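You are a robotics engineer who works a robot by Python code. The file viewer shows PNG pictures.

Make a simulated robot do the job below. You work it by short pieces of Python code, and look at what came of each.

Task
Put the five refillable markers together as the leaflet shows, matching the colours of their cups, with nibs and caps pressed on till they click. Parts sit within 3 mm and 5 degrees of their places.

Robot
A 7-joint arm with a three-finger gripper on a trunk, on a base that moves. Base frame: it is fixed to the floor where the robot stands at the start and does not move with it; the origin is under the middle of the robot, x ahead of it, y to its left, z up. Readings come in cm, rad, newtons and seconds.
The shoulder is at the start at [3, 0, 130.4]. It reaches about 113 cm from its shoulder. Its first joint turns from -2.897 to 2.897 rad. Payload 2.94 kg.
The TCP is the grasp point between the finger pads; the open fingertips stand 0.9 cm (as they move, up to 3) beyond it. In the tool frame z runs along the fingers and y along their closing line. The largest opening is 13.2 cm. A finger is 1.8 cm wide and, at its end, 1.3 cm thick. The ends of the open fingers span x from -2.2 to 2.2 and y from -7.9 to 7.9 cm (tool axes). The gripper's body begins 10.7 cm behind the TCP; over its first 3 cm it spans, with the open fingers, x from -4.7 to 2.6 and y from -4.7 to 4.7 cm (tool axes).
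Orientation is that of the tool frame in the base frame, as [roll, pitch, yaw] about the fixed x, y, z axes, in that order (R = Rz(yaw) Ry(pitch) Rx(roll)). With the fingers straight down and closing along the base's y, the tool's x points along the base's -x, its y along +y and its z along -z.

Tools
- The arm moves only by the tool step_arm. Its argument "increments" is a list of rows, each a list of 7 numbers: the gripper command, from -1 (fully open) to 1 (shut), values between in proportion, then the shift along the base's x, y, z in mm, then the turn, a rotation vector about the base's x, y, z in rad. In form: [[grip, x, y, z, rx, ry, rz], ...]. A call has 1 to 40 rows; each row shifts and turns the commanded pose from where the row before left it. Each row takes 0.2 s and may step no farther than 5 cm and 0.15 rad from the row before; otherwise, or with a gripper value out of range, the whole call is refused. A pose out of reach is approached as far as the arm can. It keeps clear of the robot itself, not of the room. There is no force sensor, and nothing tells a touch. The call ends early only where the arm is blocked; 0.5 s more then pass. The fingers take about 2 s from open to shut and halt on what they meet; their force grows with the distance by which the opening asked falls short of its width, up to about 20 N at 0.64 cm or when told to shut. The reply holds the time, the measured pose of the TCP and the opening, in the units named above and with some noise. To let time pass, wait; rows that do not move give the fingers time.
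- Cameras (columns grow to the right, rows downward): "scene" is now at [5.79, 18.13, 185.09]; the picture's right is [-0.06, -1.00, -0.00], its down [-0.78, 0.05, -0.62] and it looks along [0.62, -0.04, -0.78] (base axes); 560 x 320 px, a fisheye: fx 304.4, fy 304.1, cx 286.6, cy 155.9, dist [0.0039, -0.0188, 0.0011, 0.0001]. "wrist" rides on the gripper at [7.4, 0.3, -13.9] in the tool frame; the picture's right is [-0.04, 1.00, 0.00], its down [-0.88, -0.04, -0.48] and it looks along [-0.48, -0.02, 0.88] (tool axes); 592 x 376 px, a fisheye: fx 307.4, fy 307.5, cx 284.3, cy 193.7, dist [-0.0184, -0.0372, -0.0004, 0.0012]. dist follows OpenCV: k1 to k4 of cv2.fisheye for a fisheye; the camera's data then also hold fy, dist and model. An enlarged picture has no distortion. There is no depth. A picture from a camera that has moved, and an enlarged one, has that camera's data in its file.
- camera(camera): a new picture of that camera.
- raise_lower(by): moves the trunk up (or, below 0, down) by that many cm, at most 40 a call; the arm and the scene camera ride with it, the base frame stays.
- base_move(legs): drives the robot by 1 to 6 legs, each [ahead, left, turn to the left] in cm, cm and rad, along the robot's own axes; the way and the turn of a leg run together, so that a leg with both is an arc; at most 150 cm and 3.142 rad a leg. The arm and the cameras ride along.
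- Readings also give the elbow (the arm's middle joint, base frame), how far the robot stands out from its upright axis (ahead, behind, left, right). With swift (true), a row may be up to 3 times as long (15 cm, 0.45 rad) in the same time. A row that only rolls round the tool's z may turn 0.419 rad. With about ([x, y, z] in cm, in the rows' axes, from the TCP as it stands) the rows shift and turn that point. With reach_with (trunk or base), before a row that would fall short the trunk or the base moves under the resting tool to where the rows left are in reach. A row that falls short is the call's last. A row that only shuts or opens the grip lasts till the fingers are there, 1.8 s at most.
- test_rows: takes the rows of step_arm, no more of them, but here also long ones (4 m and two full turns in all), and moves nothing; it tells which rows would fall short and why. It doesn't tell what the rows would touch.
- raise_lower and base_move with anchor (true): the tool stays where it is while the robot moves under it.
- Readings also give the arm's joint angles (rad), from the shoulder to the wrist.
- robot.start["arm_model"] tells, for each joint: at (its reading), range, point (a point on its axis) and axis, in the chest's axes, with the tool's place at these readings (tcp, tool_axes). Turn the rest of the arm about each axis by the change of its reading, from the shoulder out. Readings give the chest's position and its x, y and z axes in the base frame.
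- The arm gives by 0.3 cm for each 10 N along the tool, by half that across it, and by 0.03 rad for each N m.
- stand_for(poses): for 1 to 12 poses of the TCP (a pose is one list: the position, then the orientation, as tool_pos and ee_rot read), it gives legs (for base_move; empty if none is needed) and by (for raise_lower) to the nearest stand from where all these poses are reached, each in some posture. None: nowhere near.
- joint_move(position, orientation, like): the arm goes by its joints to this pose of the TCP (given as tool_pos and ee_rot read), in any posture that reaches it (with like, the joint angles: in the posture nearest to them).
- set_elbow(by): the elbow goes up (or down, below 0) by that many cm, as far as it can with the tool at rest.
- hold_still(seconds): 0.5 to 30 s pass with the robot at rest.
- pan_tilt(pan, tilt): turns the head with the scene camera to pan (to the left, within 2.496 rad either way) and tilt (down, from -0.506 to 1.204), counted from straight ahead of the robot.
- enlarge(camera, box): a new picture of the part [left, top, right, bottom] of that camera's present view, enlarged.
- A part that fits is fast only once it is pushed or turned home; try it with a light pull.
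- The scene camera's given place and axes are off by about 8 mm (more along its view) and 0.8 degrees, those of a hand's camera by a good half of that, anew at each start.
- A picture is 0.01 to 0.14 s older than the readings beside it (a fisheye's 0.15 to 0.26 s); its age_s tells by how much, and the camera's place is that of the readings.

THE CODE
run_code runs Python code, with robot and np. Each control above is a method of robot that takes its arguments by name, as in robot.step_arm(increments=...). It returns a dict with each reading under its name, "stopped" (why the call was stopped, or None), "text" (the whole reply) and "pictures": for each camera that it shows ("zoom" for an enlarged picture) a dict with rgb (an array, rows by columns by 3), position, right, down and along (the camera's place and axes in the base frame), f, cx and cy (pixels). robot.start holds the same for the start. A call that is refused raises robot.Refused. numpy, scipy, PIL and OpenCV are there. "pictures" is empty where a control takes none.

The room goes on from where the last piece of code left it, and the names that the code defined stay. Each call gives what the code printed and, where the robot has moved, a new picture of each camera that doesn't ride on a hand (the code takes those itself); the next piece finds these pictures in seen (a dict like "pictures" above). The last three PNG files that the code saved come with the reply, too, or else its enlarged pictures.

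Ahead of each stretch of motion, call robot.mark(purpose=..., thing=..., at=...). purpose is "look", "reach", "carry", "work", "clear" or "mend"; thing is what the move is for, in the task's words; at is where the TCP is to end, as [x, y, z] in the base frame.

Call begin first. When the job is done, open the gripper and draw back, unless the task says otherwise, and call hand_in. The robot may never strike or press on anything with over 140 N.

Request:
begin()

```text
The code runs in /workdir/runs/start0.
time: 0.0
tool_pos: [36.42, -38.6, 109.39]
ee_rot: [3.14, -0.004, 3.14]
opening: 13.18
joint angles: [0.859, 0.157, 0.581, 1.731, 0.002, 0.67, -0.86]
elbow: [17.14, -16.15, 166.02]
trunk travel left (down, up): [-36.8, 17.2]
robot x, y, heading: [0.06, -0.3, -0.002]
stands out: [43.0, 27.0, 27.0, 47.4]
chest position: [0.36, -0.24, 130.4]
chest axes: [[1.0, 0.0, -0.003], [0.0, 1.0, 0.0019], [0.003, -0.0019, 1.0]]
head pan, tilt: [-0.063, 0.892]
at 0 s; pictures: scene
```

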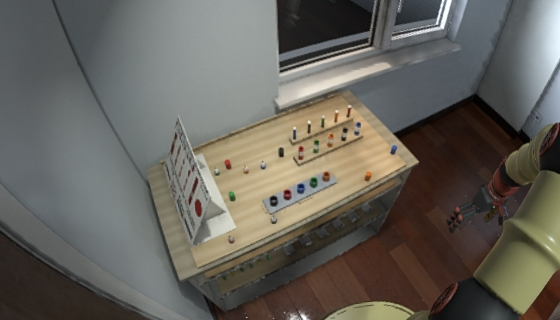

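```python
print(robot.start.keys())
print(robot.start['text'])
print(robot.start['arm_model'])
from PIL import Image
def show(p,name):
    Image.fromarray(p['rgb']).save(name)
r=robot.enlarge(camera='scene',box=[140,80,430,290]); print(r['text']); z=r['pictures']['zoom']; print({k:v for k,v in z.items() if k!='rgb'}, z['rgb'].shape); show(z,'a.png')
r=robot.enlarge(camera='scene',box=[150,110,250,250]); show(r['pictures']['zoom'],'b.png')
r=robot.enlarge(camera='scene',box=[270,95,380,175]); show(r['pictures']['zoom'],'c.png')
```

```text
dict_keys(['stopped', 'text', 'time', 'tool_pos', 'ee_rot', 'opening', 'joint angles', 'elbow', 'trunk travel left (down, up)', 'robot x, y, heading', 'stands out', 'chest position', 'chest axes', 'head pan, tilt', 'pictures', 'arm_model'])
time: 0.0
tool_pos: [36.42, -38.6, 109.39]
ee_rot: [3.14, -0.004, 3.14]
opening: 13.18
joint angles: [0.859, 0.157, 0.581, 1.731, 0.002, 0.67, -0.86]
elbow: [17.14, -16.15, 166.02]
trunk travel left (down, up): [-36.8, 17.2]
robot x, y, heading: [0.06, -0.3, -0.002]
stands out: [43.0, 27.0, 27.0, 47.4]
chest position: [0.36, -0.24, 130.4]
chest axes: [[1.0, 0.0, -0.003], [0.0, 1.0, 0.0019], [0.003, -0.0019, 1.0]]
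head pan, tilt: [-0.063, 0.892]
{'at': [0.85957, 0.15691, 0.58102, 1.73102, 0.0014, 0.67056, -0.86062], 'range': [[-2.86234, 2.86234], [-1.46608, 2.05949], [-0.45379, 1.65806], [0.03491, 2.56563], [-2.86234, 2.86234], [-2.00713, 2.00713], [-3.00197, 3.00197]], 'point': [[2.66, 0.21, -17.68], [2.61, 0.25, 0.11], [4.82, -2.36, 22.21], [16.61, -16.06, 36.02], [24.13, -24.77, 28.32], [35.61, -38.06, 6.42], [35.65, -38.08, -0.58]], 'axis': [[0.003, -0.0019, -1.0], [0.7575, 0.6528, 0.001], [0.7575, 0.6528, 0.001], [0.7575, 0.6528, 0.001], [0.409, -0.4734, -0.7801], [0.7582, 0.652, 0.0019], [0.0049, -0.0028, -1.0]], 'slides': [False, False, False, False, False, False, False], 'tcp': [35.74, -38.13, -20.38], 'tool_axes': [[-1.0, -0.0001, -0.0049], [0.0, 1.0, -0.0028], [0.0049, -0.0028, -1.0]]}
1.65 times; it has an f, cx and cy of its own
{'position': array([  5.79,  18.13, 185.09]), 'right': array([-0.0627, -0.998 , -0.0017]), 'down': array([-0.7791,  0.05  , -0.6249]), 'along': array([ 0.6238, -0.0378, -0.7807]), 'f': 501.8, 'cx': 283.4, 'cy': 219.5, 'age_s': 0.179} (560, 560, 3)
at 0 s; pictures: a.png, b.png, c.png
```

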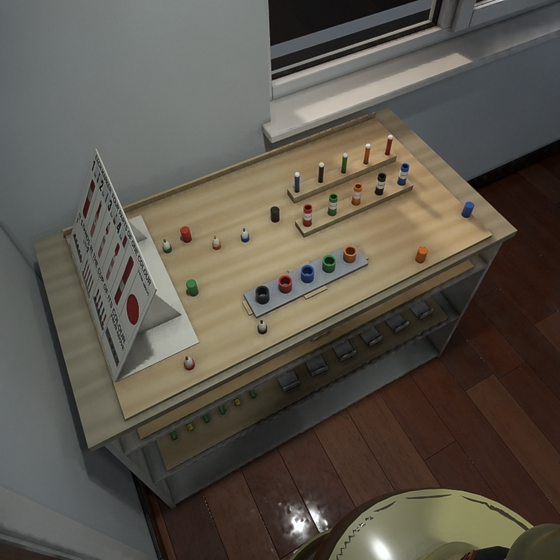

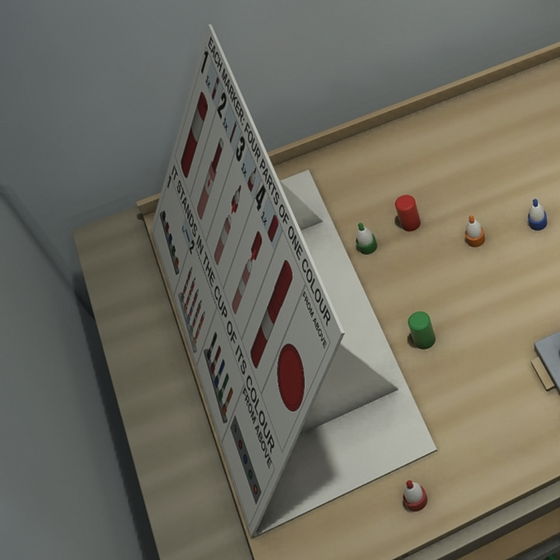

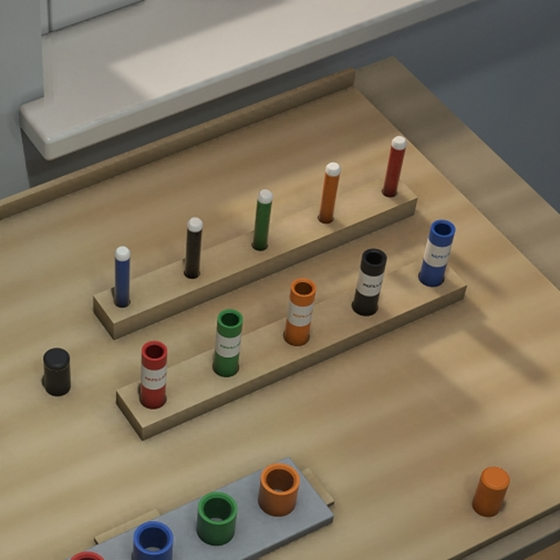

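```python
import cv2
r=robot.enlarge(camera='scene',box=[160,113,225,178]); z1=r['pictures']['zoom']; show(z1,'a.png')
r=robot.enlarge(camera='scene',box=[160,175,230,245]); z2=r['pictures']['zoom']; show(z2,'b.png')
r=robot.enlarge(camera='scene',box=[150,110,250,250]); z=r['pictures']['zoom']
src=np.float32([[210,27],[342,335],[252,533],[152,217]])
dst=np.float32([[0,0],[1100,0],[1100,750],[0,750]])
H=cv2.getPerspectiveTransform(src,dst)
Image.fromarray(cv2.warpPerspective(z['rgb'],H,(1100,750),flags=cv2.INTER_CUBIC)).save('c.png')
print(r['text'])
```

```text
3.62 times; it has an f, cx and cy of its own
at 0 s; pictures: a.png, b.png, c.png
```

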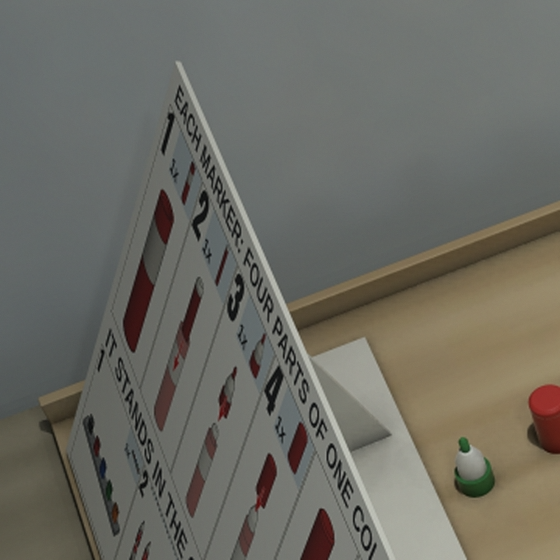

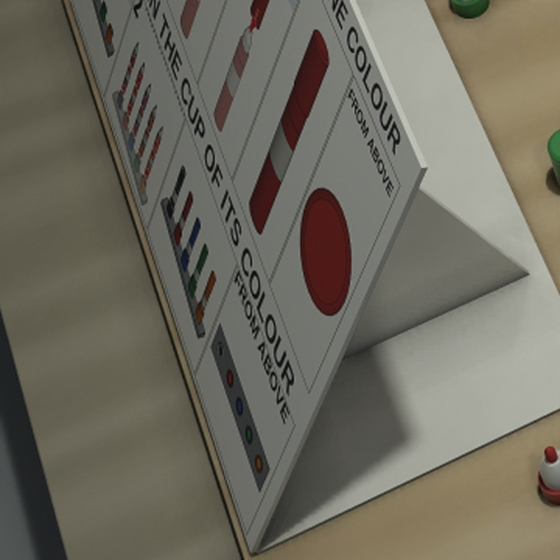

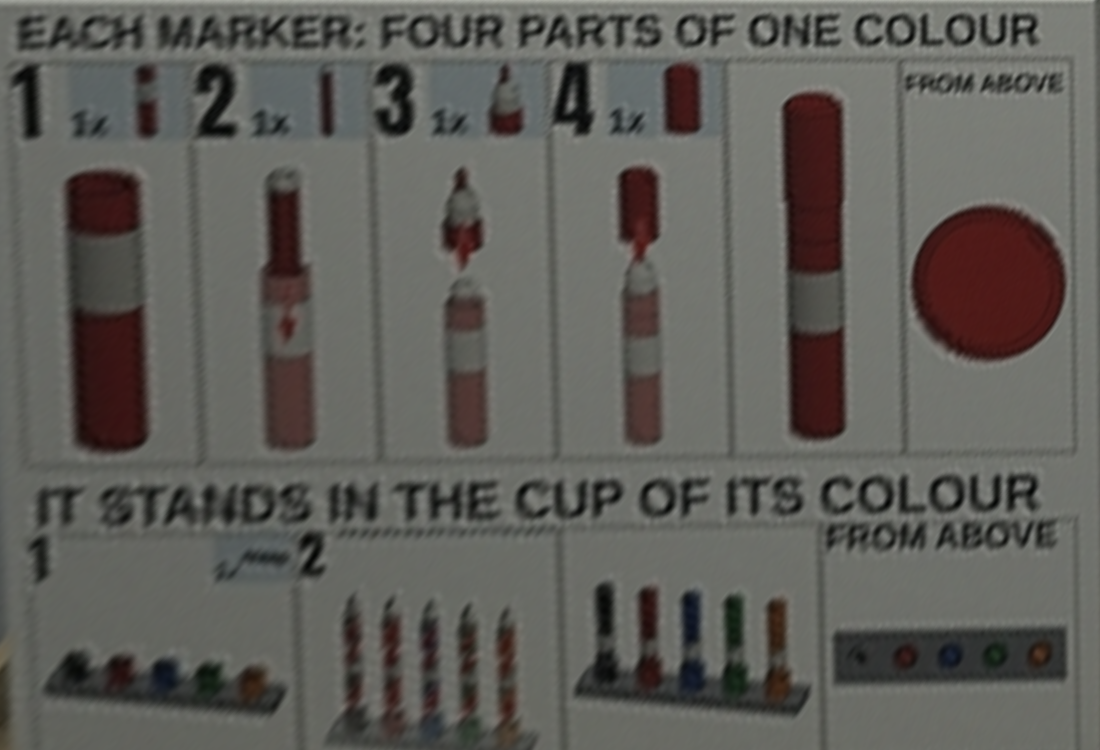

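```python
r=robot.camera(camera='wrist'); w0=r['pictures']['wrist']; print({k:v for k,v in w0.items() if k!='rgb'}); 
Image.fromarray(w0['rgb']).resize((1184,752),Image.LANCZOS).save('a.png')
r=robot.enlarge(camera='scene',box=[255,155,345,235]); show(r['pictures']['zoom'],'b.png');print(r['text'])
r=robot.enlarge(camera='scene',box=[205,140,295,215]); show(r['pictures']['zoom'],'c.png');print(r['text'])
```

```text
{'position': array([ 29.15, -38.19, 123.56]), 'right': array([4.260e-02, 9.991e-01, 6.000e-04]), 'down': array([ 0.8786, -0.0377,  0.476 ]), 'along': array([ 0.4756, -0.0197, -0.8795]), 'f': 307.4, 'cx': 284.3, 'cy': 193.7, 'fy': 307.5, 'dist': array([-0.0184, -0.0372, -0.0004,  0.0012]), 'model': 'fisheye', 'age_s': 0.196}
6.02 times; it has an f, cx and cy of its own
6.00 times; it has an f, cx and cy of its own
at 0 s; pictures: a.png, b.png, c.png
```

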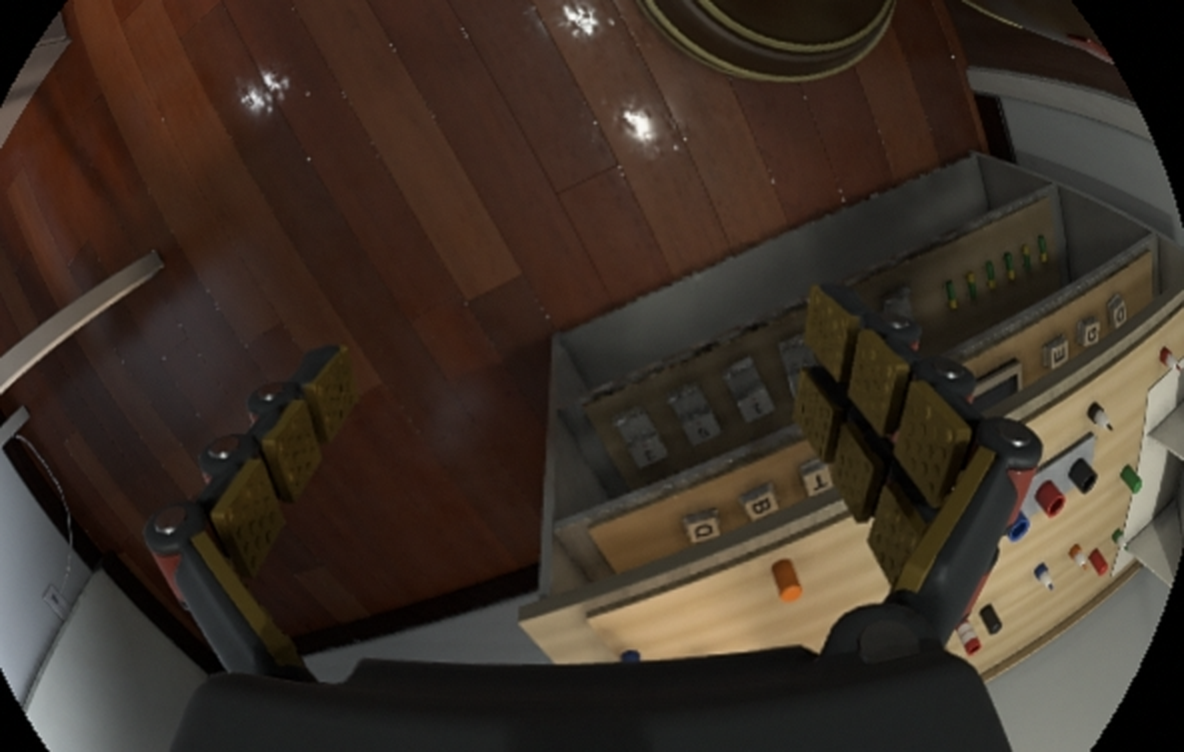

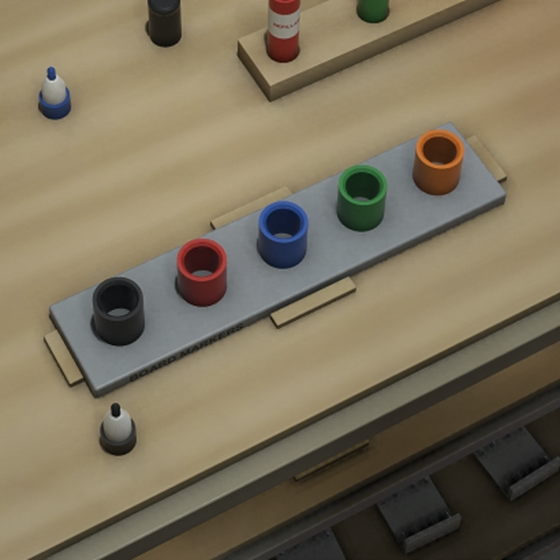

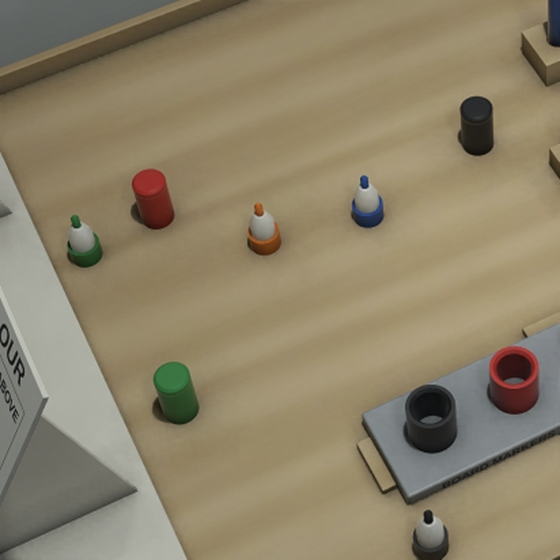

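```python
import pickle,os
PIC={}
def zoom(cam,box,name=None,key=None):
    r=robot.enlarge(camera=cam,box=[int(b) for b in box]); z=r['pictures']['zoom']
    if name: show(z,name)
    if key: PIC[key]=z
    return z
def ray(p,u,v):
    x=(u-p['cx'])/p['f']; y=(v-p['cy'])/p.get('fy',p['f'])
    if p.get('model')=='fisheye':
        rd=np.hypot(x,y); th=rd; k=p['dist']
        for i in range(20): th=rd/(1+k[0]*th**2+k[1]*th**4+k[2]*th**6+k[3]*th**8)
        s=np.sin(th)/max(rd,1e-9); d=np.array([x*s,y*s,np.cos(th)])
    else: d=np.array([x,y,1.])
    d=d[0]*p['right']+d[1]*p['down']+d[2]*p['along']
    return np.array(p['position'],float),d/np.linalg.norm(d)
def proj(p,X):
    X=np.asarray(X,float); d=X-p['position']; x,y,zz=d@p['right'],d@p['down'],d@p['along']
    if p.get('model')=='fisheye':
        r=np.hypot(x,y); th=np.arctan2(r,zz); k=p['dist']; rd=th*(1+k[0]*th**2+k[1]*th**4+k[2]*th**6+k[3]*th**8)
        s=rd/np.maximum(r,1e-9); return np.stack([p['cx']+p['f']*x*s,p['cy']+p['fy']*y*s],-1)
    return np.stack([p['cx']+p['f']*x/zz,p['cy']+p['f']*y/zz],-1)
def onz(p,u,v,z):
    o,d=ray(p,u,v); return o+d*(z-o[2])/d[2]
def tri(rays):
    A=np.zeros((3,3));b=np.zeros(3)
    for o,d in rays:
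        M=np.eye(3)-np.outer(d,d);A+=M;b+=M@o
    X=np.linalg.solve(A,b); return X,[np.linalg.norm(np.cross(X-o,d)) for o,d in rays]
z=zoom('wrist',[490,165,592,300],'a.png','w0a'); print({k:v for k,v in z.items() if k!='rgb'})
z=zoom('wrist',[290,250,420,340],'b.png','w0b')
z=zoom('scene',[325,115,415,200],'c.png','s0r')
```

```text
{'position': array([ 29.15, -38.19, 123.56]), 'right': array([4.260e-02, 9.991e-01, 6.000e-04]), 'down': array([ 0.8786, -0.0377,  0.476 ]), 'along': array([ 0.4756, -0.0197, -0.8795]), 'f': 255.3, 'cx': 44.5, 'cy': 44.5, 'age_s': 0.196}
at 0 s; pictures: a.png, b.png, c.png
```

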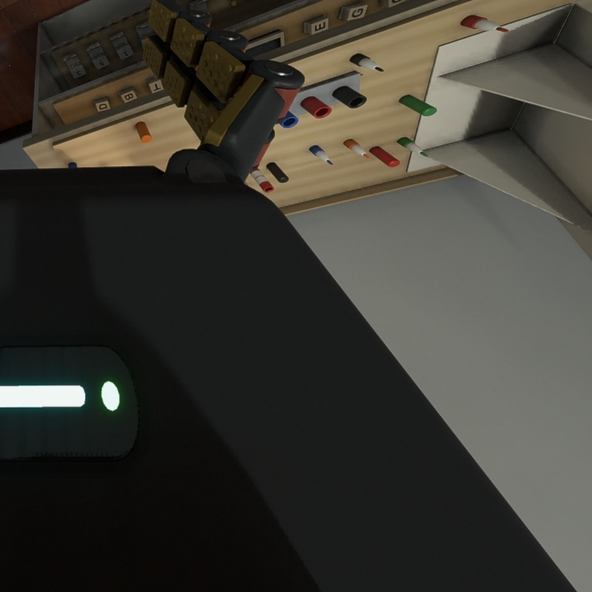

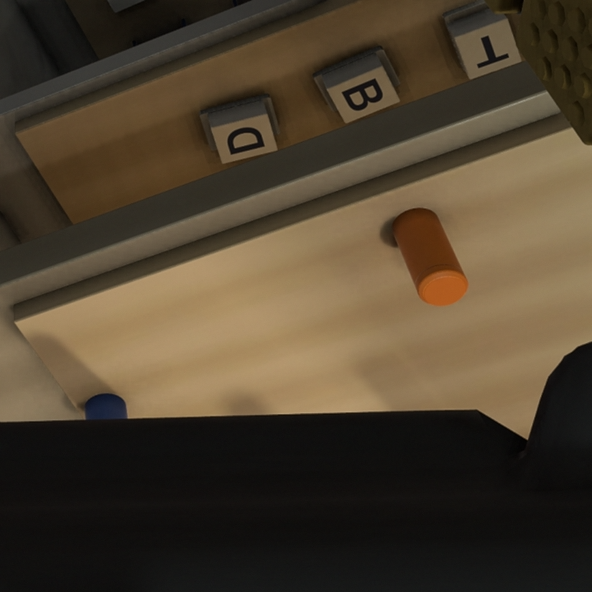

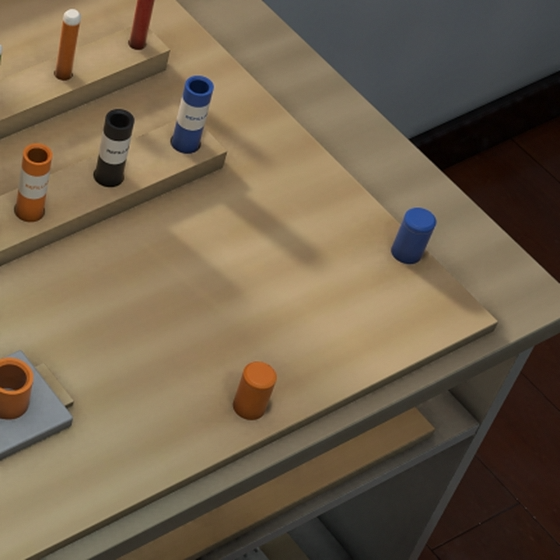

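```python
print(tri([ray(PIC['w0b'],443,287),ray(PIC['s0r'],259,375)]))
print(tri([ray(PIC['w0b'],14,321),ray(PIC['s0r'],496,321)]))
z=zoom('scene',[205,140,295,215],None,'s0l'); z=zoom('scene',[255,155,345,235],None,'s0c'); z=zoom('scene',[280,95,370,175],'c.png','s0b')
z=zoom('wrist',[520,190,570,250],'a.png','w0c')
z=zoom('wrist',[510,255,565,305],'b.png','w0d')
print(tri([ray(PIC['w0a'],382,70),ray(PIC['s0c'],116,405)]))
print(tri([ray(PIC['w0a'],331,164),ray(PIC['s0l'],364,178)]))
print(tri([ray(PIC['w0a'],429,111),ray(PIC['s0l'],171,376)]))
```

```text
(array([ 72.48821612, -19.07287141,  86.67641973]), [np.float64(0.37680229311128216), np.float64(0.3768022931112897)])
(array([ 78.29882711, -38.70086425,  83.24044294]), [np.float64(0.6191170637864511), np.float64(0.6191170637864389)])
(array([56.88144051, 19.82192122, 86.40159771]), [np.float64(0.022964779707218996), np.float64(0.022964779707224398)])
(array([82.33144786, 23.38177129, 86.32463847]), [np.float64(0.08305906652198765), np.float64(0.08305906652201878)])
(array([67.75869253, 35.79407345, 85.74066632]), [np.float64(0.06462157295605661), np.float64(0.06462157295604085)])
at 0 s; pictures: c.png, a.png, b.png
```

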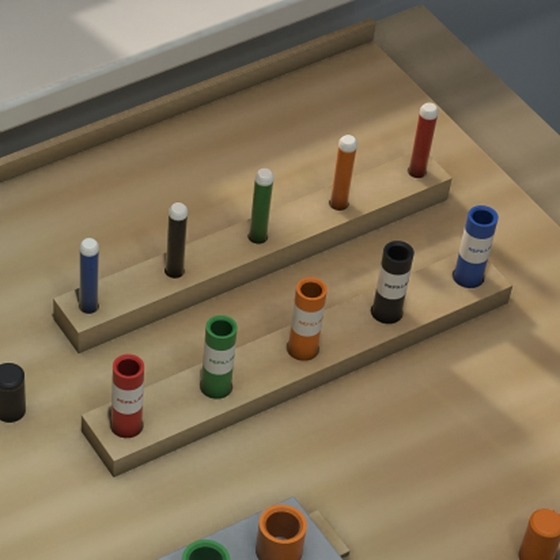

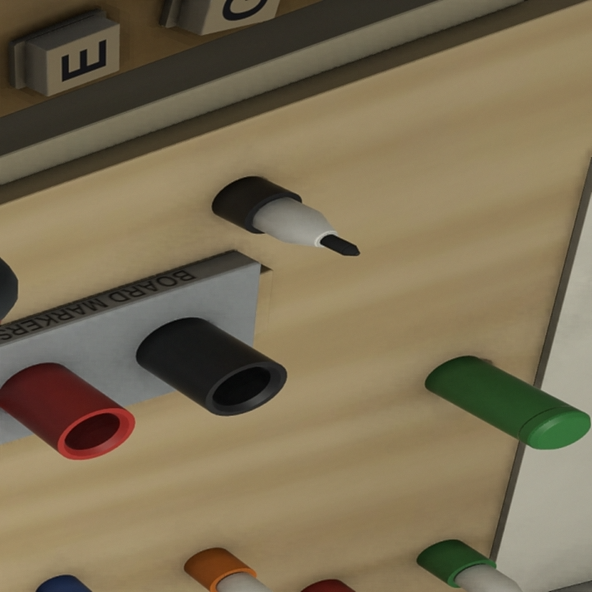

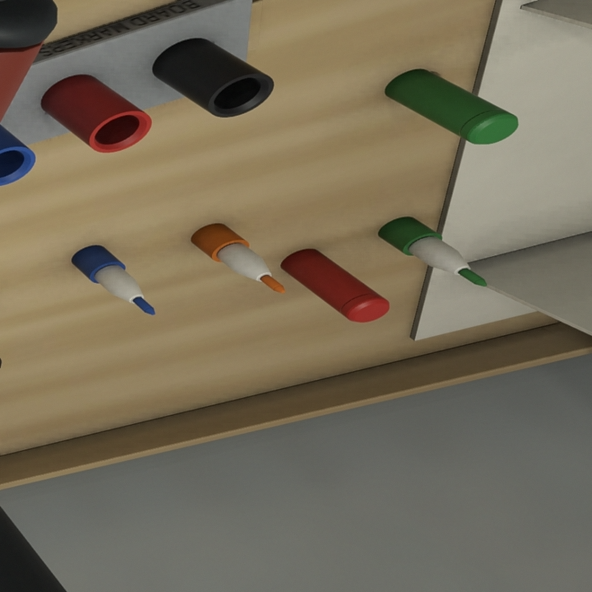

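```python
np.set_printoptions(precision=2,suppress=True,linewidth=160)
z=zoom('scene',[140,80,430,290],None,'s0')
zt=82.2
for n,uv in dict(FR=(496,321)).items(): print(n,onz(PIC['s0r'],*uv,zt))
for n,uv in dict(boardFL=(125,416),boardFR=(492,233),boardBR=(375,117),boardBL=(63,236),tabFL=(88,448),tabFR=(517,231),rnib=(189,364)).items(): print(n,onz(PIC['s0'],*uv,zt))
p=PIC['s0b']
def height(p,base,top,zb):
    B=onz(p,*base,zb); o,d=ray(p,*top); t=((B-o)[:2]@d[:2])/(d[:2]@d[:2]); return B,(o+t*d)[2]-zb
for n,b,t in [('b red',(127,424),(128,365)),('b green',(216,386),(221,326)),('b or',(303,347),(311,288)),('b blk',(387,310),(397,251)),('b blue',(469,275),(482,216)),
  ('c blue',(89,306),(89,245)),('c blk',(175,270),(178,210)),('c green',(258,236),(264,176)),('c or',(339,203),(347,142)),('c red',(418,171),(429,109))]:
    print(n,height(p,b,t,zt+2.2))
print('rack',height(p,(115,474),(113,459),zt),height(p,(79,351),(77,335),zt))
p=PIC['s0l']
for n,b,t in [('nib green',(85,252),(75,217)),('nib or',(264,239),(258,204)),('nib blue',(367,212),(364,177)),('nib blk',(430,546),(428,511)),('cap red',(156,214),(149,182)),('cap green',(180,407),(171,376)),('cap blk',(477,141),(477,108))]:
    print(n,height(p,b,t,zt))
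p=PIC['s0c']
for n,b,t in [('cup blk',(120,322),(118,298)),('red',(203,283),(202,258)),('blue',(282,245),(283,220)),('green',(360,209),(362,184)),('or',(436,173),(439,148))]:
    print(n,height(p,b,t,zt+1))
print(p['f'],PIC['s0b']['f'])
```

```text
FR [ 79.69 -39.82  82.2 ]
boardFL [39.77 47.93 82.2 ]
boardFR [ 80.14 -40.05  82.2 ]
boardBR [127.28 -18.12  82.2 ]
boardBL [86.22 69.82 82.2 ]
tabFL [34.15 54.24 82.2 ]
tabFR [ 80.36 -46.68  82.2 ]
rnib [49.85 35.74 82.2 ]
b red (array([84.68,  7.21, 84.4 ]), np.float64(6.419166838819365))
b green (array([87.72,  0.55, 84.4 ]), np.float64(6.461625190994056))
b or (array([90.97, -6.22, 84.4 ]), np.float64(6.299377377834389))
b blk (array([ 94.15, -12.96,  84.4 ]), np.float64(6.233947093558058))
b blue (array([ 97.24, -19.75,  84.4 ]), np.float64(6.1978856230561945))
c blue (array([95.96,  8.99, 84.4 ]), np.float64(6.490120751841189))
c blk (array([99.17,  2.24, 84.4 ]), np.float64(6.344073187566167))
c green (array([102.3 ,  -4.49,  84.4 ]), np.float64(6.309381626887543))
c or (array([105.43, -11.26,  84.4 ]), np.float64(6.368006706283239))
c red (array([108.56, -18.07,  84.4 ]), np.float64(6.445418972762354))
rack (array([82.  ,  8.23, 82.2 ]), np.float64(1.7285421907424023)) (array([93.51,  9.89, 82.2 ]), np.float64(1.799894851950043))
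nib green (array([80.42, 42.86, 82.2 ]), np.float64(4.028114640466029))
nib or (array([80.73, 30.56, 82.2 ]), np.float64(4.037408677510584))
nib blue (array([82.61, 23.41, 82.2 ]), np.float64(4.005731521232889))
nib blk (array([56.84, 19.92, 82.2 ]), np.float64(4.575896530472647))
cap red (array([83.38, 38.16, 82.2 ]), np.float64(3.648660262217433))
cap green (array([67.66, 35.71, 82.2 ]), np.float64(3.8268942516511117))
cap blk (array([88.49, 15.38, 82.2 ]), np.float64(3.7196908264857456))
cup blk (array([64.34, 19.41, 83.2 ]), np.float64(2.9640933736567945))
red (array([66.86, 13.98, 83.2 ]), np.float64(3.0301935127799737))
blue (array([69.39,  8.65, 83.2 ]), np.float64(2.979945591209116))
green (array([71.85,  3.24, 83.2 ]), np.float64(2.929571528765919))
or (array([74.39, -2.19, 83.2 ]), np.float64(2.880733142864159))
1832.5 1824.5
at 0 s; pictures: 019_zoom.png
```

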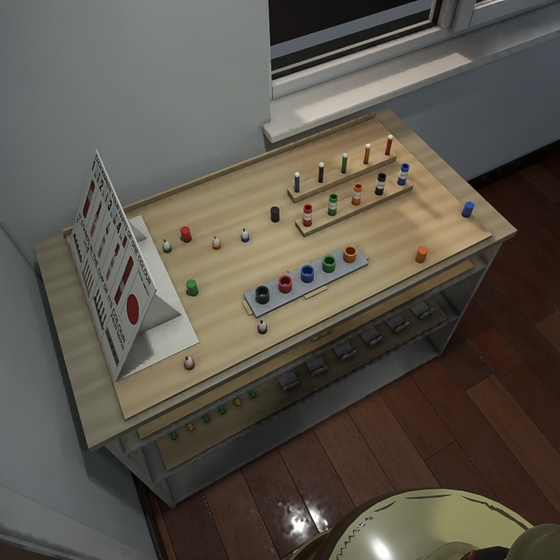

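```python
from scipy.spatial.transform import Rotation as Rot
from scipy.optimize import least_squares
TH=0.436
U=np.array([np.cos(TH),np.sin(TH),0]);V=np.array([-np.sin(TH),np.cos(TH),0])
def uv(X): return np.array([X[0]*U[0]+X[1]*U[1],X[0]*V[0]+X[1]*V[1]])
pts=[[108.56,-18.07,90],[108.56,-18.07,100],[80.42,42.86,84],[80.42,42.86,100],[49.85,35.74,84],[86,-35,85],[56.84,19.92,84],[73.3,-19.5,85],[64.34,19.41,102],[74.39,-2.19,102]]
r=robot.stand_for(poses=[list(p)+[np.pi,0,TH-np.pi] for p in pts]); print(r['text'])
am=robot.start['arm_model']
def fk(q):
    R=np.eye(3);t=np.zeros(3)
    for i in range(7):
        a=np.array(am['axis'][i]);a/=np.linalg.norm(a);P=np.array(am['point'][i])
        Ri=Rot.from_rotvec(a*(q[i]-am['at'][i])).as_matrix()
        t=t+R@(P-Ri@P);R=R@Ri
    return R@np.array(am['tcp'])+t,R@np.array(am['tool_axes']).T
lo,hi=np.array(am['range']).T
def ik(p,R,q0):
    def f(q):
        a,b=fk(q);return np.r_[a-p,30*Rot.from_matrix(b@R.T).as_rotvec(),0.05*(q-q0)]
    s=least_squares(f,q0,bounds=(lo,hi));return s.x,np.linalg.norm(s.fun[:6])
Rd=np.diag([-1.,1,-1])
for zc in (130.4,122):
  for p in pts:
    a=uv(p)-[21,-28]; q,e=ik(np.r_[a,p[2]-zc],Rd,np.array([0,.4,.5,1.3,0,.8,0]));print(zc,a,p[2],q,round(e,2))
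# leaflet
z=zoom('scene',[150,110,250,250],None,'s0leaf')
for n,w in dict(bl_near=(252,533),bl_far=(152,217),plate_near=(436,451),plate_far=(309,171),g_near=(398,390),g_far=(323,222)).items(): print(n,uv(onz(z,*w,82.4)))
for w in [(342,335),(210,27)]:
    print([ (zz,uv(onz(z,*w,zz))) for zz in (102,106,110,114)])
```

```text
legs: [[30.0, -7.5, 0.0]]
by: -10.0
130.4 [ 69.77 -34.23] 90 [ 0.47  1.04  0.39  0.88  0.    0.84 -0.47] 0.0
130.4 [ 69.77 -34.23] 100 [ 0.47  0.88  0.38  0.94  0.    0.94 -0.47] 0.0
130.4 [70.   32.89] 84 [-0.45  1.13  0.39  0.84  0.    0.78  0.45] 0.0
130.4 [70.   32.89] 100 [-0.45  0.86  0.4   0.97  0.    0.93  0.45] 0.0
130.4 [39.28 39.34] 84 [-0.82  0.62  0.79  1.39  0.01  0.34  0.81] 0.0
130.4 [ 42.17 -40.04] 85 [ 0.79  0.65  0.75  1.34 -0.    0.41 -0.79] 0.0
130.4 [38.94 22.05] 84 [-0.54  0.45  0.93  1.63  0.02  0.14  0.52] 0.0
130.4 [ 37.21 -20.63] 85 [ 0.54  0.39  0.96  1.67  0.    0.13 -0.54] 0.0
130.4 [45.52 18.42] 102 [-0.4   0.16  0.74  1.76  0.01  0.49  0.4 ] 0.0
130.4 [45.51 -5.4 ] 102 [ 0.13  0.1   0.76  1.84  0.    0.44 -0.13] 0.0
122 [ 69.77 -34.23] 90 [ 0.47  0.9   0.39  0.94  0.    0.92 -0.47] 0.0
122 [ 69.77 -34.23] 100 [ 0.47  0.78  0.35  0.97  0.    1.05 -0.47] 0.0
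122 [70.   32.89] 84 [-0.45  0.97  0.41  0.92  0.    0.85  0.45] 0.0
122 [70.   32.89] 100 [-0.45  0.76  0.36  0.99  0.    1.03  0.45] 0.0
122 [39.28 39.34] 84 [-0.82  0.45  0.75  1.49  0.01  0.44  0.81] 0.0
122 [ 42.17 -40.04] 85 [ 0.79  0.49  0.71  1.43 -0.    0.5  -0.79] 0.0
122 [38.94 22.05] 84 [-0.54  0.26  0.87  1.75  0.01  0.26  0.53] 0.0
122 [ 37.21 -20.63] 85 [ 0.54  0.21  0.88  1.81  0.    0.25 -0.54] 0.0
122 [45.52 18.42] 102 [-0.4   0.04  0.65  1.8   0.    0.65  0.4 ] 0.0
122 [45.51 -5.4 ] 102 [ 0.13 -0.02  0.66  1.89  0.    0.62 -0.13] 0.0
bl_near [64.3  26.23]
bl_far [106.55  25.42]
plate_near [63.67  7.66]
plate_far [104.43   7.16]
g_near [71.83  8.5 ]
g_far [96.31  8.2 ]
[(102, array([67.9 , 11.87])), (106, array([65.25, 11.97])), (110, array([62.61, 12.08])), (114, array([59.96, 12.18]))]
[(102, array([111.57,  11.41])), (106, array([106.82,  11.53])), (110, array([102.07,  11.66])), (114, array([97.32, 11.78]))]
at 0 s; pictures: scene, 021_zoom.png
```

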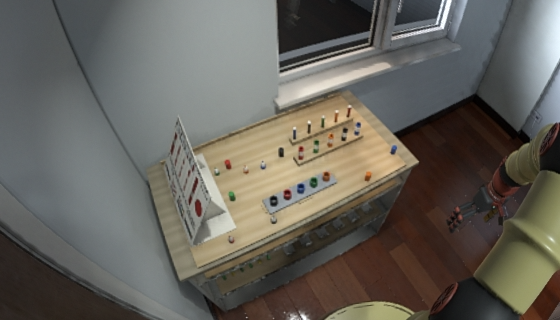

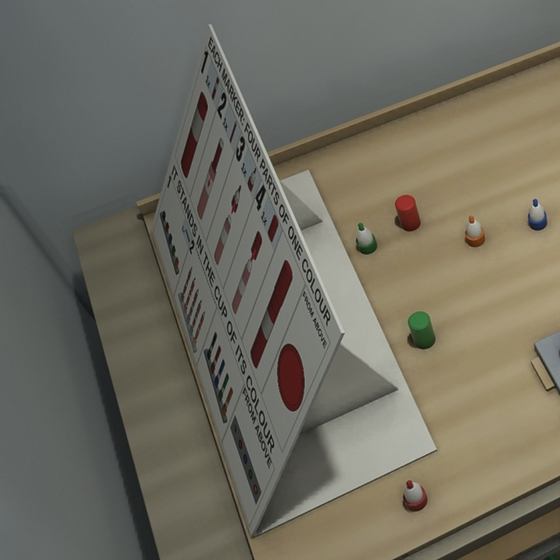

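```python
z=zoom('scene',[435,140,555,250],'a.png','s0hand')
z=zoom('wrist',[60,120,560,340],'b.png')
# sharper leaflet
z=zoom('scene',[158,160,215,245]); zl=PIC['s0leaf']
cs=[]
for w in [[210,27],[342,335],[252,533],[152,217]]:
    o,d=ray(zl,*w); cs.append(proj(z,o+100*d))
H=cv2.getPerspectiveTransform(np.float32(cs),np.float32([[0,0],[1200,0],[1200,800],[0,800]]))
Image.fromarray(cv2.warpPerspective(z['rgb'],H,(1200,900),flags=cv2.INTER_CUBIC)[400:]).save('c.png')
```

```text
at 0 s; pictures: a.png, b.png, c.png
```

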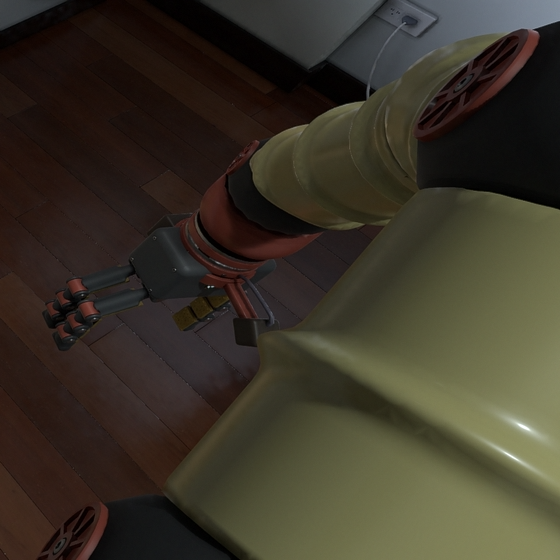

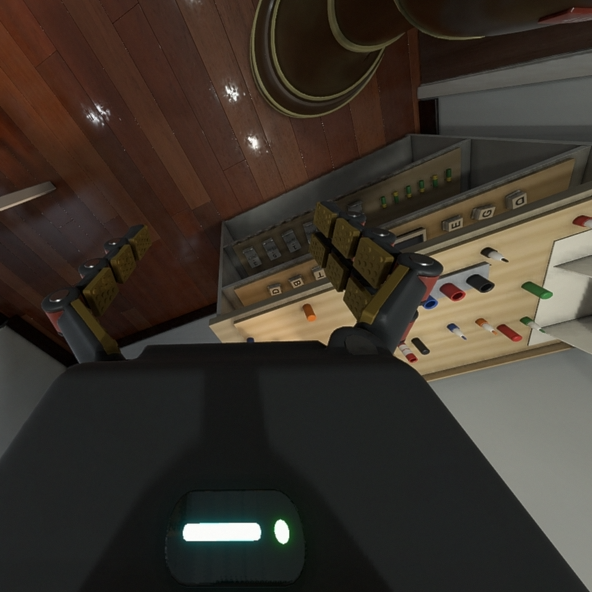

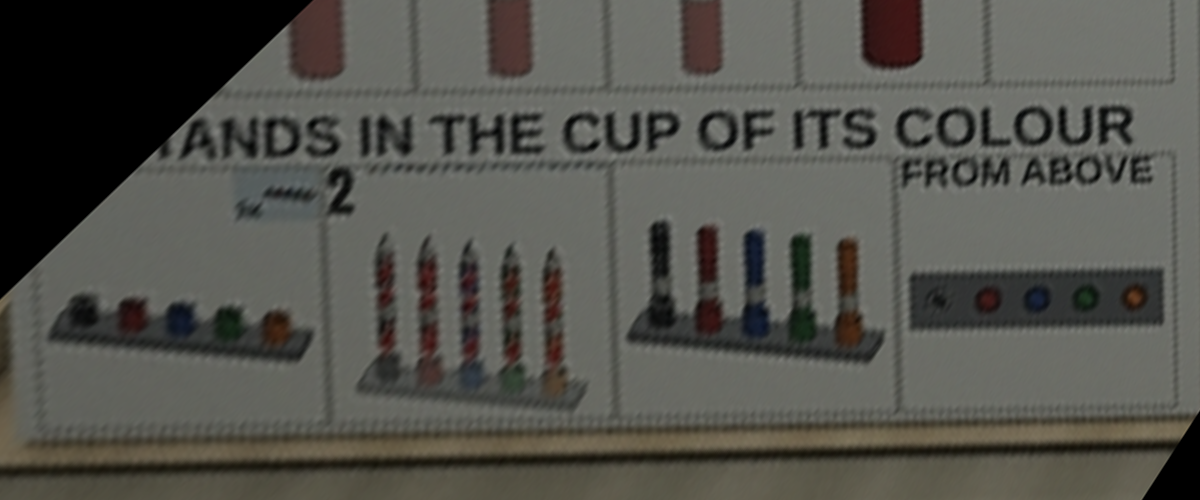

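```python
tgt=20*U-28*V
d=Rot.from_euler('z',-TH/2).apply(tgt-np.array([0.06,-0.3,0]))/(np.sin(TH/2)/(TH/2))
print(d)
robot.mark(purpose='reach',thing='the markers\' parts on the table',at=[float(x) for x in (tgt+36.4*U-38.3*V+[0,0,99.4])])
r=robot.base_move(legs=[[float(d[0]),float(d[1]),TH+0.002]]); print(r['text'])
r=robot.camera(camera='wrist'); Image.fromarray(r['pictures']['wrist']['rgb']).resize((1184,752),Image.LANCZOS).save('a.png')
```

```text
[ 25.79 -22.89   0.  ]
time: 3.0
tool_pos: [79.34, -35.99, 109.46]
ee_rot: [3.138, -0.003, -2.705]
opening: 13.18
joint angles: [0.859, 0.159, 0.579, 1.728, 0.002, 0.674, -0.86]
elbow: [52.31, -24.34, 166.2]
trunk travel left (down, up): [-36.8, 17.2]
robot x, y, heading: [29.62, -16.28, 0.434]
stands out: [43.1, 30.0, 27.2, 47.5]
chest position: [30.48, -16.36, 130.22]
chest axes: [[0.9065, 0.4222, -0.0034], [-0.4222, 0.9065, 0.0024], [0.0041, -0.0007, 1.0]]
head pan, tilt: [-0.063, 0.892]
at 3 s; pictures: scene, a.png
```

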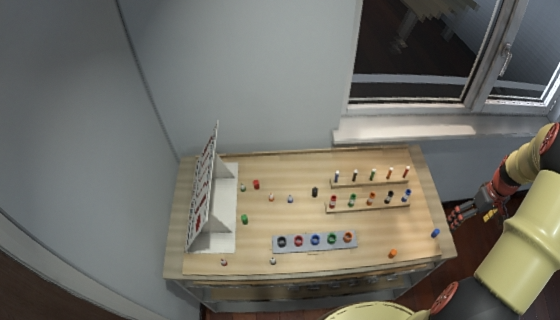

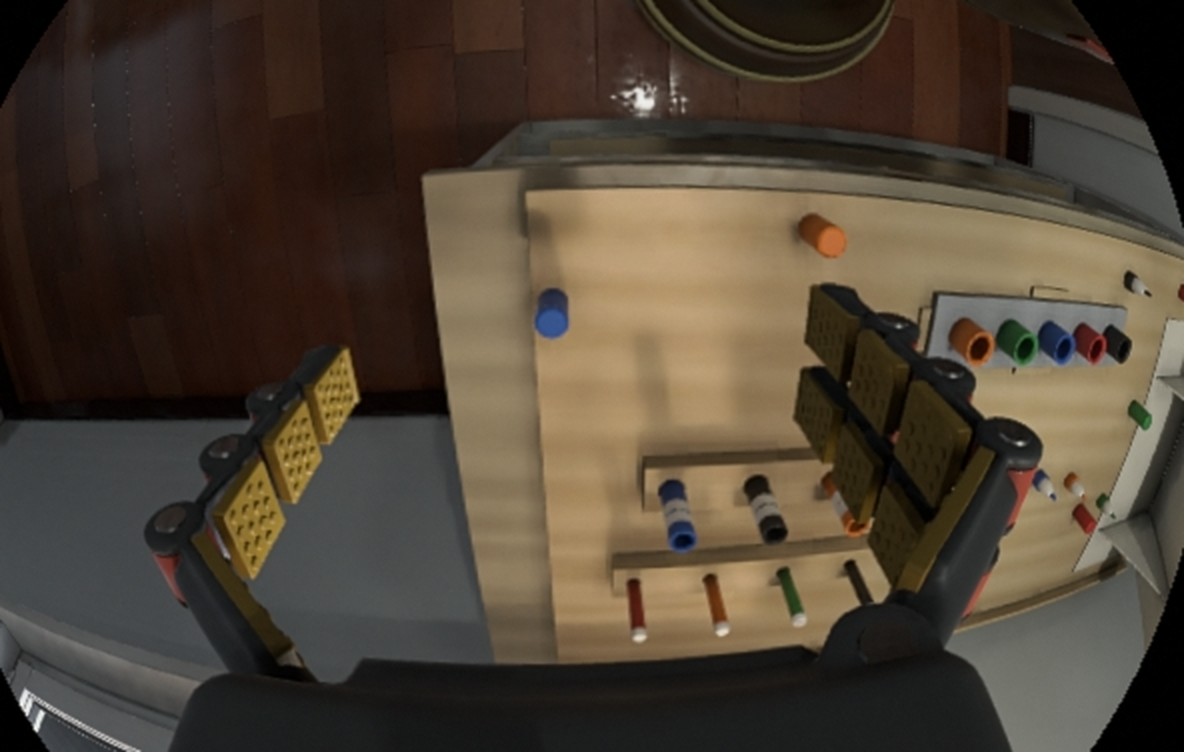

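```python
import time
P=[]
t0=time.time()
for i in range(8):
    r=robot.camera(camera='wrist'); p=r['pictures']['wrist']; P.append(np.r_[p['position'],p['right'],p['down']])
print(time.time()-t0, r.keys(), r['text'])
with np.printoptions(precision=4): print(np.array(P))
z=zoom('wrist',[310,220,400,325],'a.png')
z=zoom('wrist',[245,125,305,185],'b.png'); print(z['f'])
z=zoom('wrist',[460,140,520,200],'c.png'); print(z['f'])
print([m for m in dir(robot) if not m.startswith('_')])
```

```text
4.529379367828369 dict_keys(['stopped', 'text', 'taken', 'pictures']) taken
[[ 72.63   -38.7    123.51    -0.3821   0.9241   0.003    0.8144   0.3352   0.4737]
 [ 72.63   -38.7    123.51    -0.3821   0.9241   0.003    0.8144   0.3352   0.4737]
 [ 72.63   -38.7    123.51    -0.3821   0.9241   0.003    0.8144   0.3352   0.4737]
 [ 72.63   -38.7    123.51    -0.3821   0.9241   0.003    0.8144   0.3352   0.4737]
 [ 72.63   -38.7    123.51    -0.3821   0.9241   0.003    0.8144   0.3352   0.4737]
 [ 72.63   -38.7    123.51    -0.3821   0.9241   0.003    0.8144   0.3352   0.4737]
 [ 72.63   -38.7    123.51    -0.3821   0.9241   0.003    0.8144   0.3352   0.4737]
 [ 72.63   -38.7    123.51    -0.3821   0.9241   0.003    0.8144   0.3352   0.4737]]
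2208.4
1598.6
['Refused', 'start']
at 3 s; pictures: a.png, b.png, c.png
```

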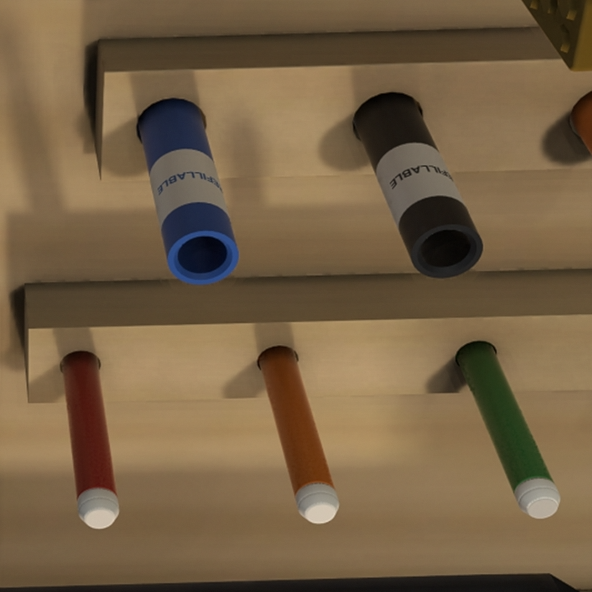

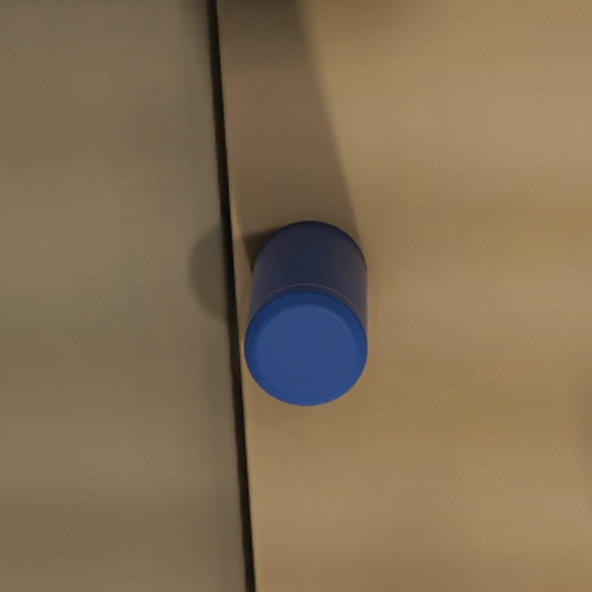

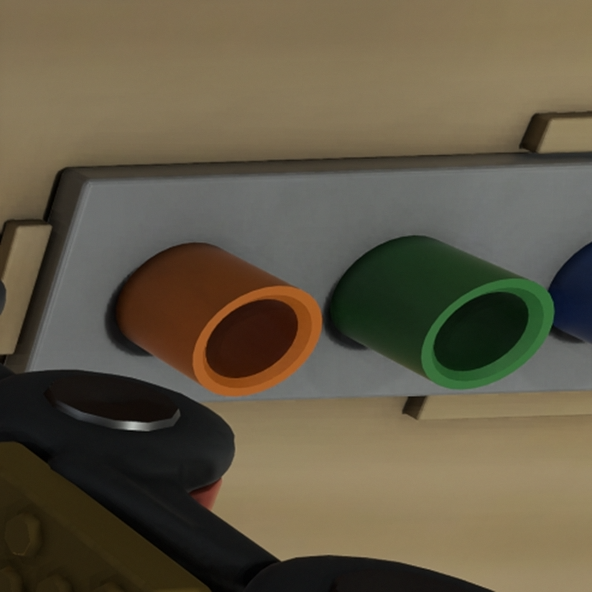

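```python
lib=r'''
import numpy as np, cv2
from PIL import Image, ImageDraw
from scipy.ndimage import map_coordinates, gaussian_filter
RW=Rot.from_euler('z',TH).as_matrix()   # table frame -> base
def toW(X): return np.asarray(X,float)@RW
def toB(X): return np.asarray(X,float)@RW.T
def campose(p):
    R=RW.T@np.stack([p['right'],p['down'],p['along']],1); u_,_,v_=np.linalg.svd(R)
    return u_@v_, toW(p['position'])
def toolpose(r): return RW.T@Rot.from_euler('xyz',r['ee_rot']).as_matrix(), toW(r['tool_pos'])
def corr(R,t,d): return R@Rot.from_rotvec(d[3:6]).as_matrix(), t+R@d[:3]
def station(r,name=''):
    w=robot.camera(camera='wrist')['pictures']['wrist']
    R,t=campose(w); Rt,tt=toolpose(r)
    s=dict(id=len(ST),name=name,full=w,Rc=R,tc=t,Rt=Rt,tt=tt,open=r['opening'],z={},d=np.zeros(6),r={k:v for k,v in r.items() if k!='pictures'})
    ST.append(s); return s
def cam(s):
    R,t=corr(s['Rc'],s['tc'],CAL); return corr(R,t,s['d'])
def view(s,p):
    R,t=cam(s); q=dict(p); q.update(position=t,right=R[:,0],down=R[:,1],along=R[:,2]); return q
def shoot(s,key,c,rad,z0,z1,minbox=70):
    a=np.linspace(0,2*np.pi,16); P=np.array([[c[0]+rad*np.cos(x),c[1]+rad*np.sin(x),z] for x in a for z in (z0,z1)])
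    px=proj(view(s,s['full']),P); lo_,hi_=px.min(0),px.max(0); m=(lo_+hi_)/2; h=max((hi_-lo_).max()/2+4,minbox/2)
    b=[max(0,m[0]-h),max(0,m[1]-h),min(592,m[0]+h),min(376,m[1]+h)]
    if b[2]-b[0]<20 or b[3]-b[1]<20: return None
    z=zoom('wrist',b); s['z'][key]=z; return z
def raysC(p,px):
    d=np.stack([(px[:,0]-p['cx'])/p['f'],(px[:,1]-p['cy'])/p['f'],np.ones(len(px))],1); return d/np.linalg.norm(d,axis=1)[:,None]
def snap(img,px,nrm,w,thr=4.):
    ts=np.arange(-w,w+.01,.5); out=[];ok=[]
    tg=np.stack([-nrm[:,1],nrm[:,0]],1)
    G=0
    for o in (-2,-1,0,1,2):
        xy=px[:,None,:]+ts[None,:,None]*nrm[:,None,:]+o*tg[:,None,:]
        G=G+np.stack([map_coordinates(img[...,c],[xy[...,1],xy[...,0]],order=1,mode='nearest') for c in range(3)],-1)/5
    g=np.linalg.norm(np.gradient(G,axis=1),axis=2)*2
    gw=g*np.exp(-0.5*(ts/(w*0.9))**2)[None]
    for i in range(len(px)):
        k=gw[i].argmax(); good=0<k<len(ts)-1 and g[i,k]>thr and 3<px[i,0]<img.shape[1]-4 and 3<px[i,1]<img.shape[0]-4
        t=ts[k]
        if good:
            a,b,c=g[i,k-1:k+2]; den=a-2*b+c
            if den<0: t+=0.5*np.clip(0.5*(a-c)/den,-1,1)
        out.append(px[i]+t*nrm[i]); ok.append(good)
    return np.array(out),np.array(ok)
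def sheet(ims,name,cols=3,size=420):
    rows=(len(ims)+cols-1)//cols; S=Image.new('RGB',(min(cols,len(ims))*size,rows*size))
    for i,im in enumerate(ims):
        im=im if isinstance(im,Image.Image) else Image.fromarray(im)
        S.paste(im.resize((size,size),Image.LANCZOS),((i%cols)*size,(i//cols)*size))
    S.save(name)
'''
exec(lib)
ST=[];CAL=np.zeros(6)
rb=dict(tool_pos=[79.34,-35.99,109.46],ee_rot=[3.138,-0.003,-2.705],opening=13.18)
s=station(rb,'after base')
print(s['tt'],s['Rt'].T@(s['tc']-s['tt']),s['Rt'].T@s['Rc'])
R0,t0=campose(w0);Rt,tt=toolpose(robot.start)
with np.printoptions(precision=4): print(Rt.T@(t0-tt),Rt.T@R0, s['Rt'].T@(s['tc']-s['tt']),s['Rt'].T@s['Rc'])
COL=['black','red','blue','green','orange']
OB={}
for c,p in zip(COL,[[64.34,19.41],[66.86,13.98],[69.39,8.65],[71.85,3.24],[74.39,-2.19]]): OB['cup',c]=uv(p)
for c,p in zip(['red','green','orange','black','blue'],[[84.68,7.21],[87.72,.55],[90.97,-6.22],[94.15,-12.96],[97.24,-19.75]]): OB['bar',c]=uv(p)
for c,p in zip(['blue','black','green','orange','red'],[[95.96,8.99],[99.17,2.24],[102.3,-4.49],[105.43,-11.26],[108.56,-18.07]]): OB['cart',c]=uv(p)
for c,p in zip(['green','orange','blue','black','red'],[[80.42,42.86],[80.73,30.56],[82.61,23.41],[56.84,19.92],[49.85,35.74]]): OB['nib',c]=uv(p)
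for c,p in zip(['red','green','black'],[[83.38,38.16],[67.66,35.71],[88.49,15.38]]): OB['cap',c]=uv(p)
OB['cap','orange']=uv(onz(PIC['s0r'],252,403,82.2));OB['cap','blue']=uv(onz(PIC['s0r'],409,249,82.2))
ZR=dict(cup=(82,87),bar=(83,92),cart=(83,92),nib=(81.5,87),cap=(81.5,87))
ims=[]
for k in [('cap','blue'),('cap','orange'),('bar','blue'),('bar','black'),('cart','red'),('cart','orange'),('cart','green'),('cup','orange'),('cup','green'),('cup','blue'),('cup','red'),('nib','black')]:
    z=shoot(s,k,OB[k],2.5,*ZR[k[0]],minbox=50); ims.append(z['rgb'])
sheet(ims,'a.png',4,350)
s['z']['thumb']=zoom('wrist',[100,160,200,300],'b.png');s['z']['fingers']=zoom('wrist',[385,130,500,270],'c.png')
```

```text
[ 56.72 -66.13 109.46] [  7.27   0.43 -14.03] [[-0.04 -0.88 -0.48]
 [ 1.   -0.04 -0.02]
 [ 0.   -0.48  0.88]]
[  7.3273   0.4209 -14.1402] [[-0.041  -0.8768 -0.4791]
 [ 0.9992 -0.0356 -0.0204]
 [ 0.0008 -0.4796  0.8775]] [  7.2686   0.432  -14.0268] [[-0.0445 -0.8783 -0.476 ]
 [ 0.999  -0.0389 -0.0216]
 [ 0.0005 -0.4765  0.8792]]
at 3 s; pictures: a.png, b.png, c.png
```

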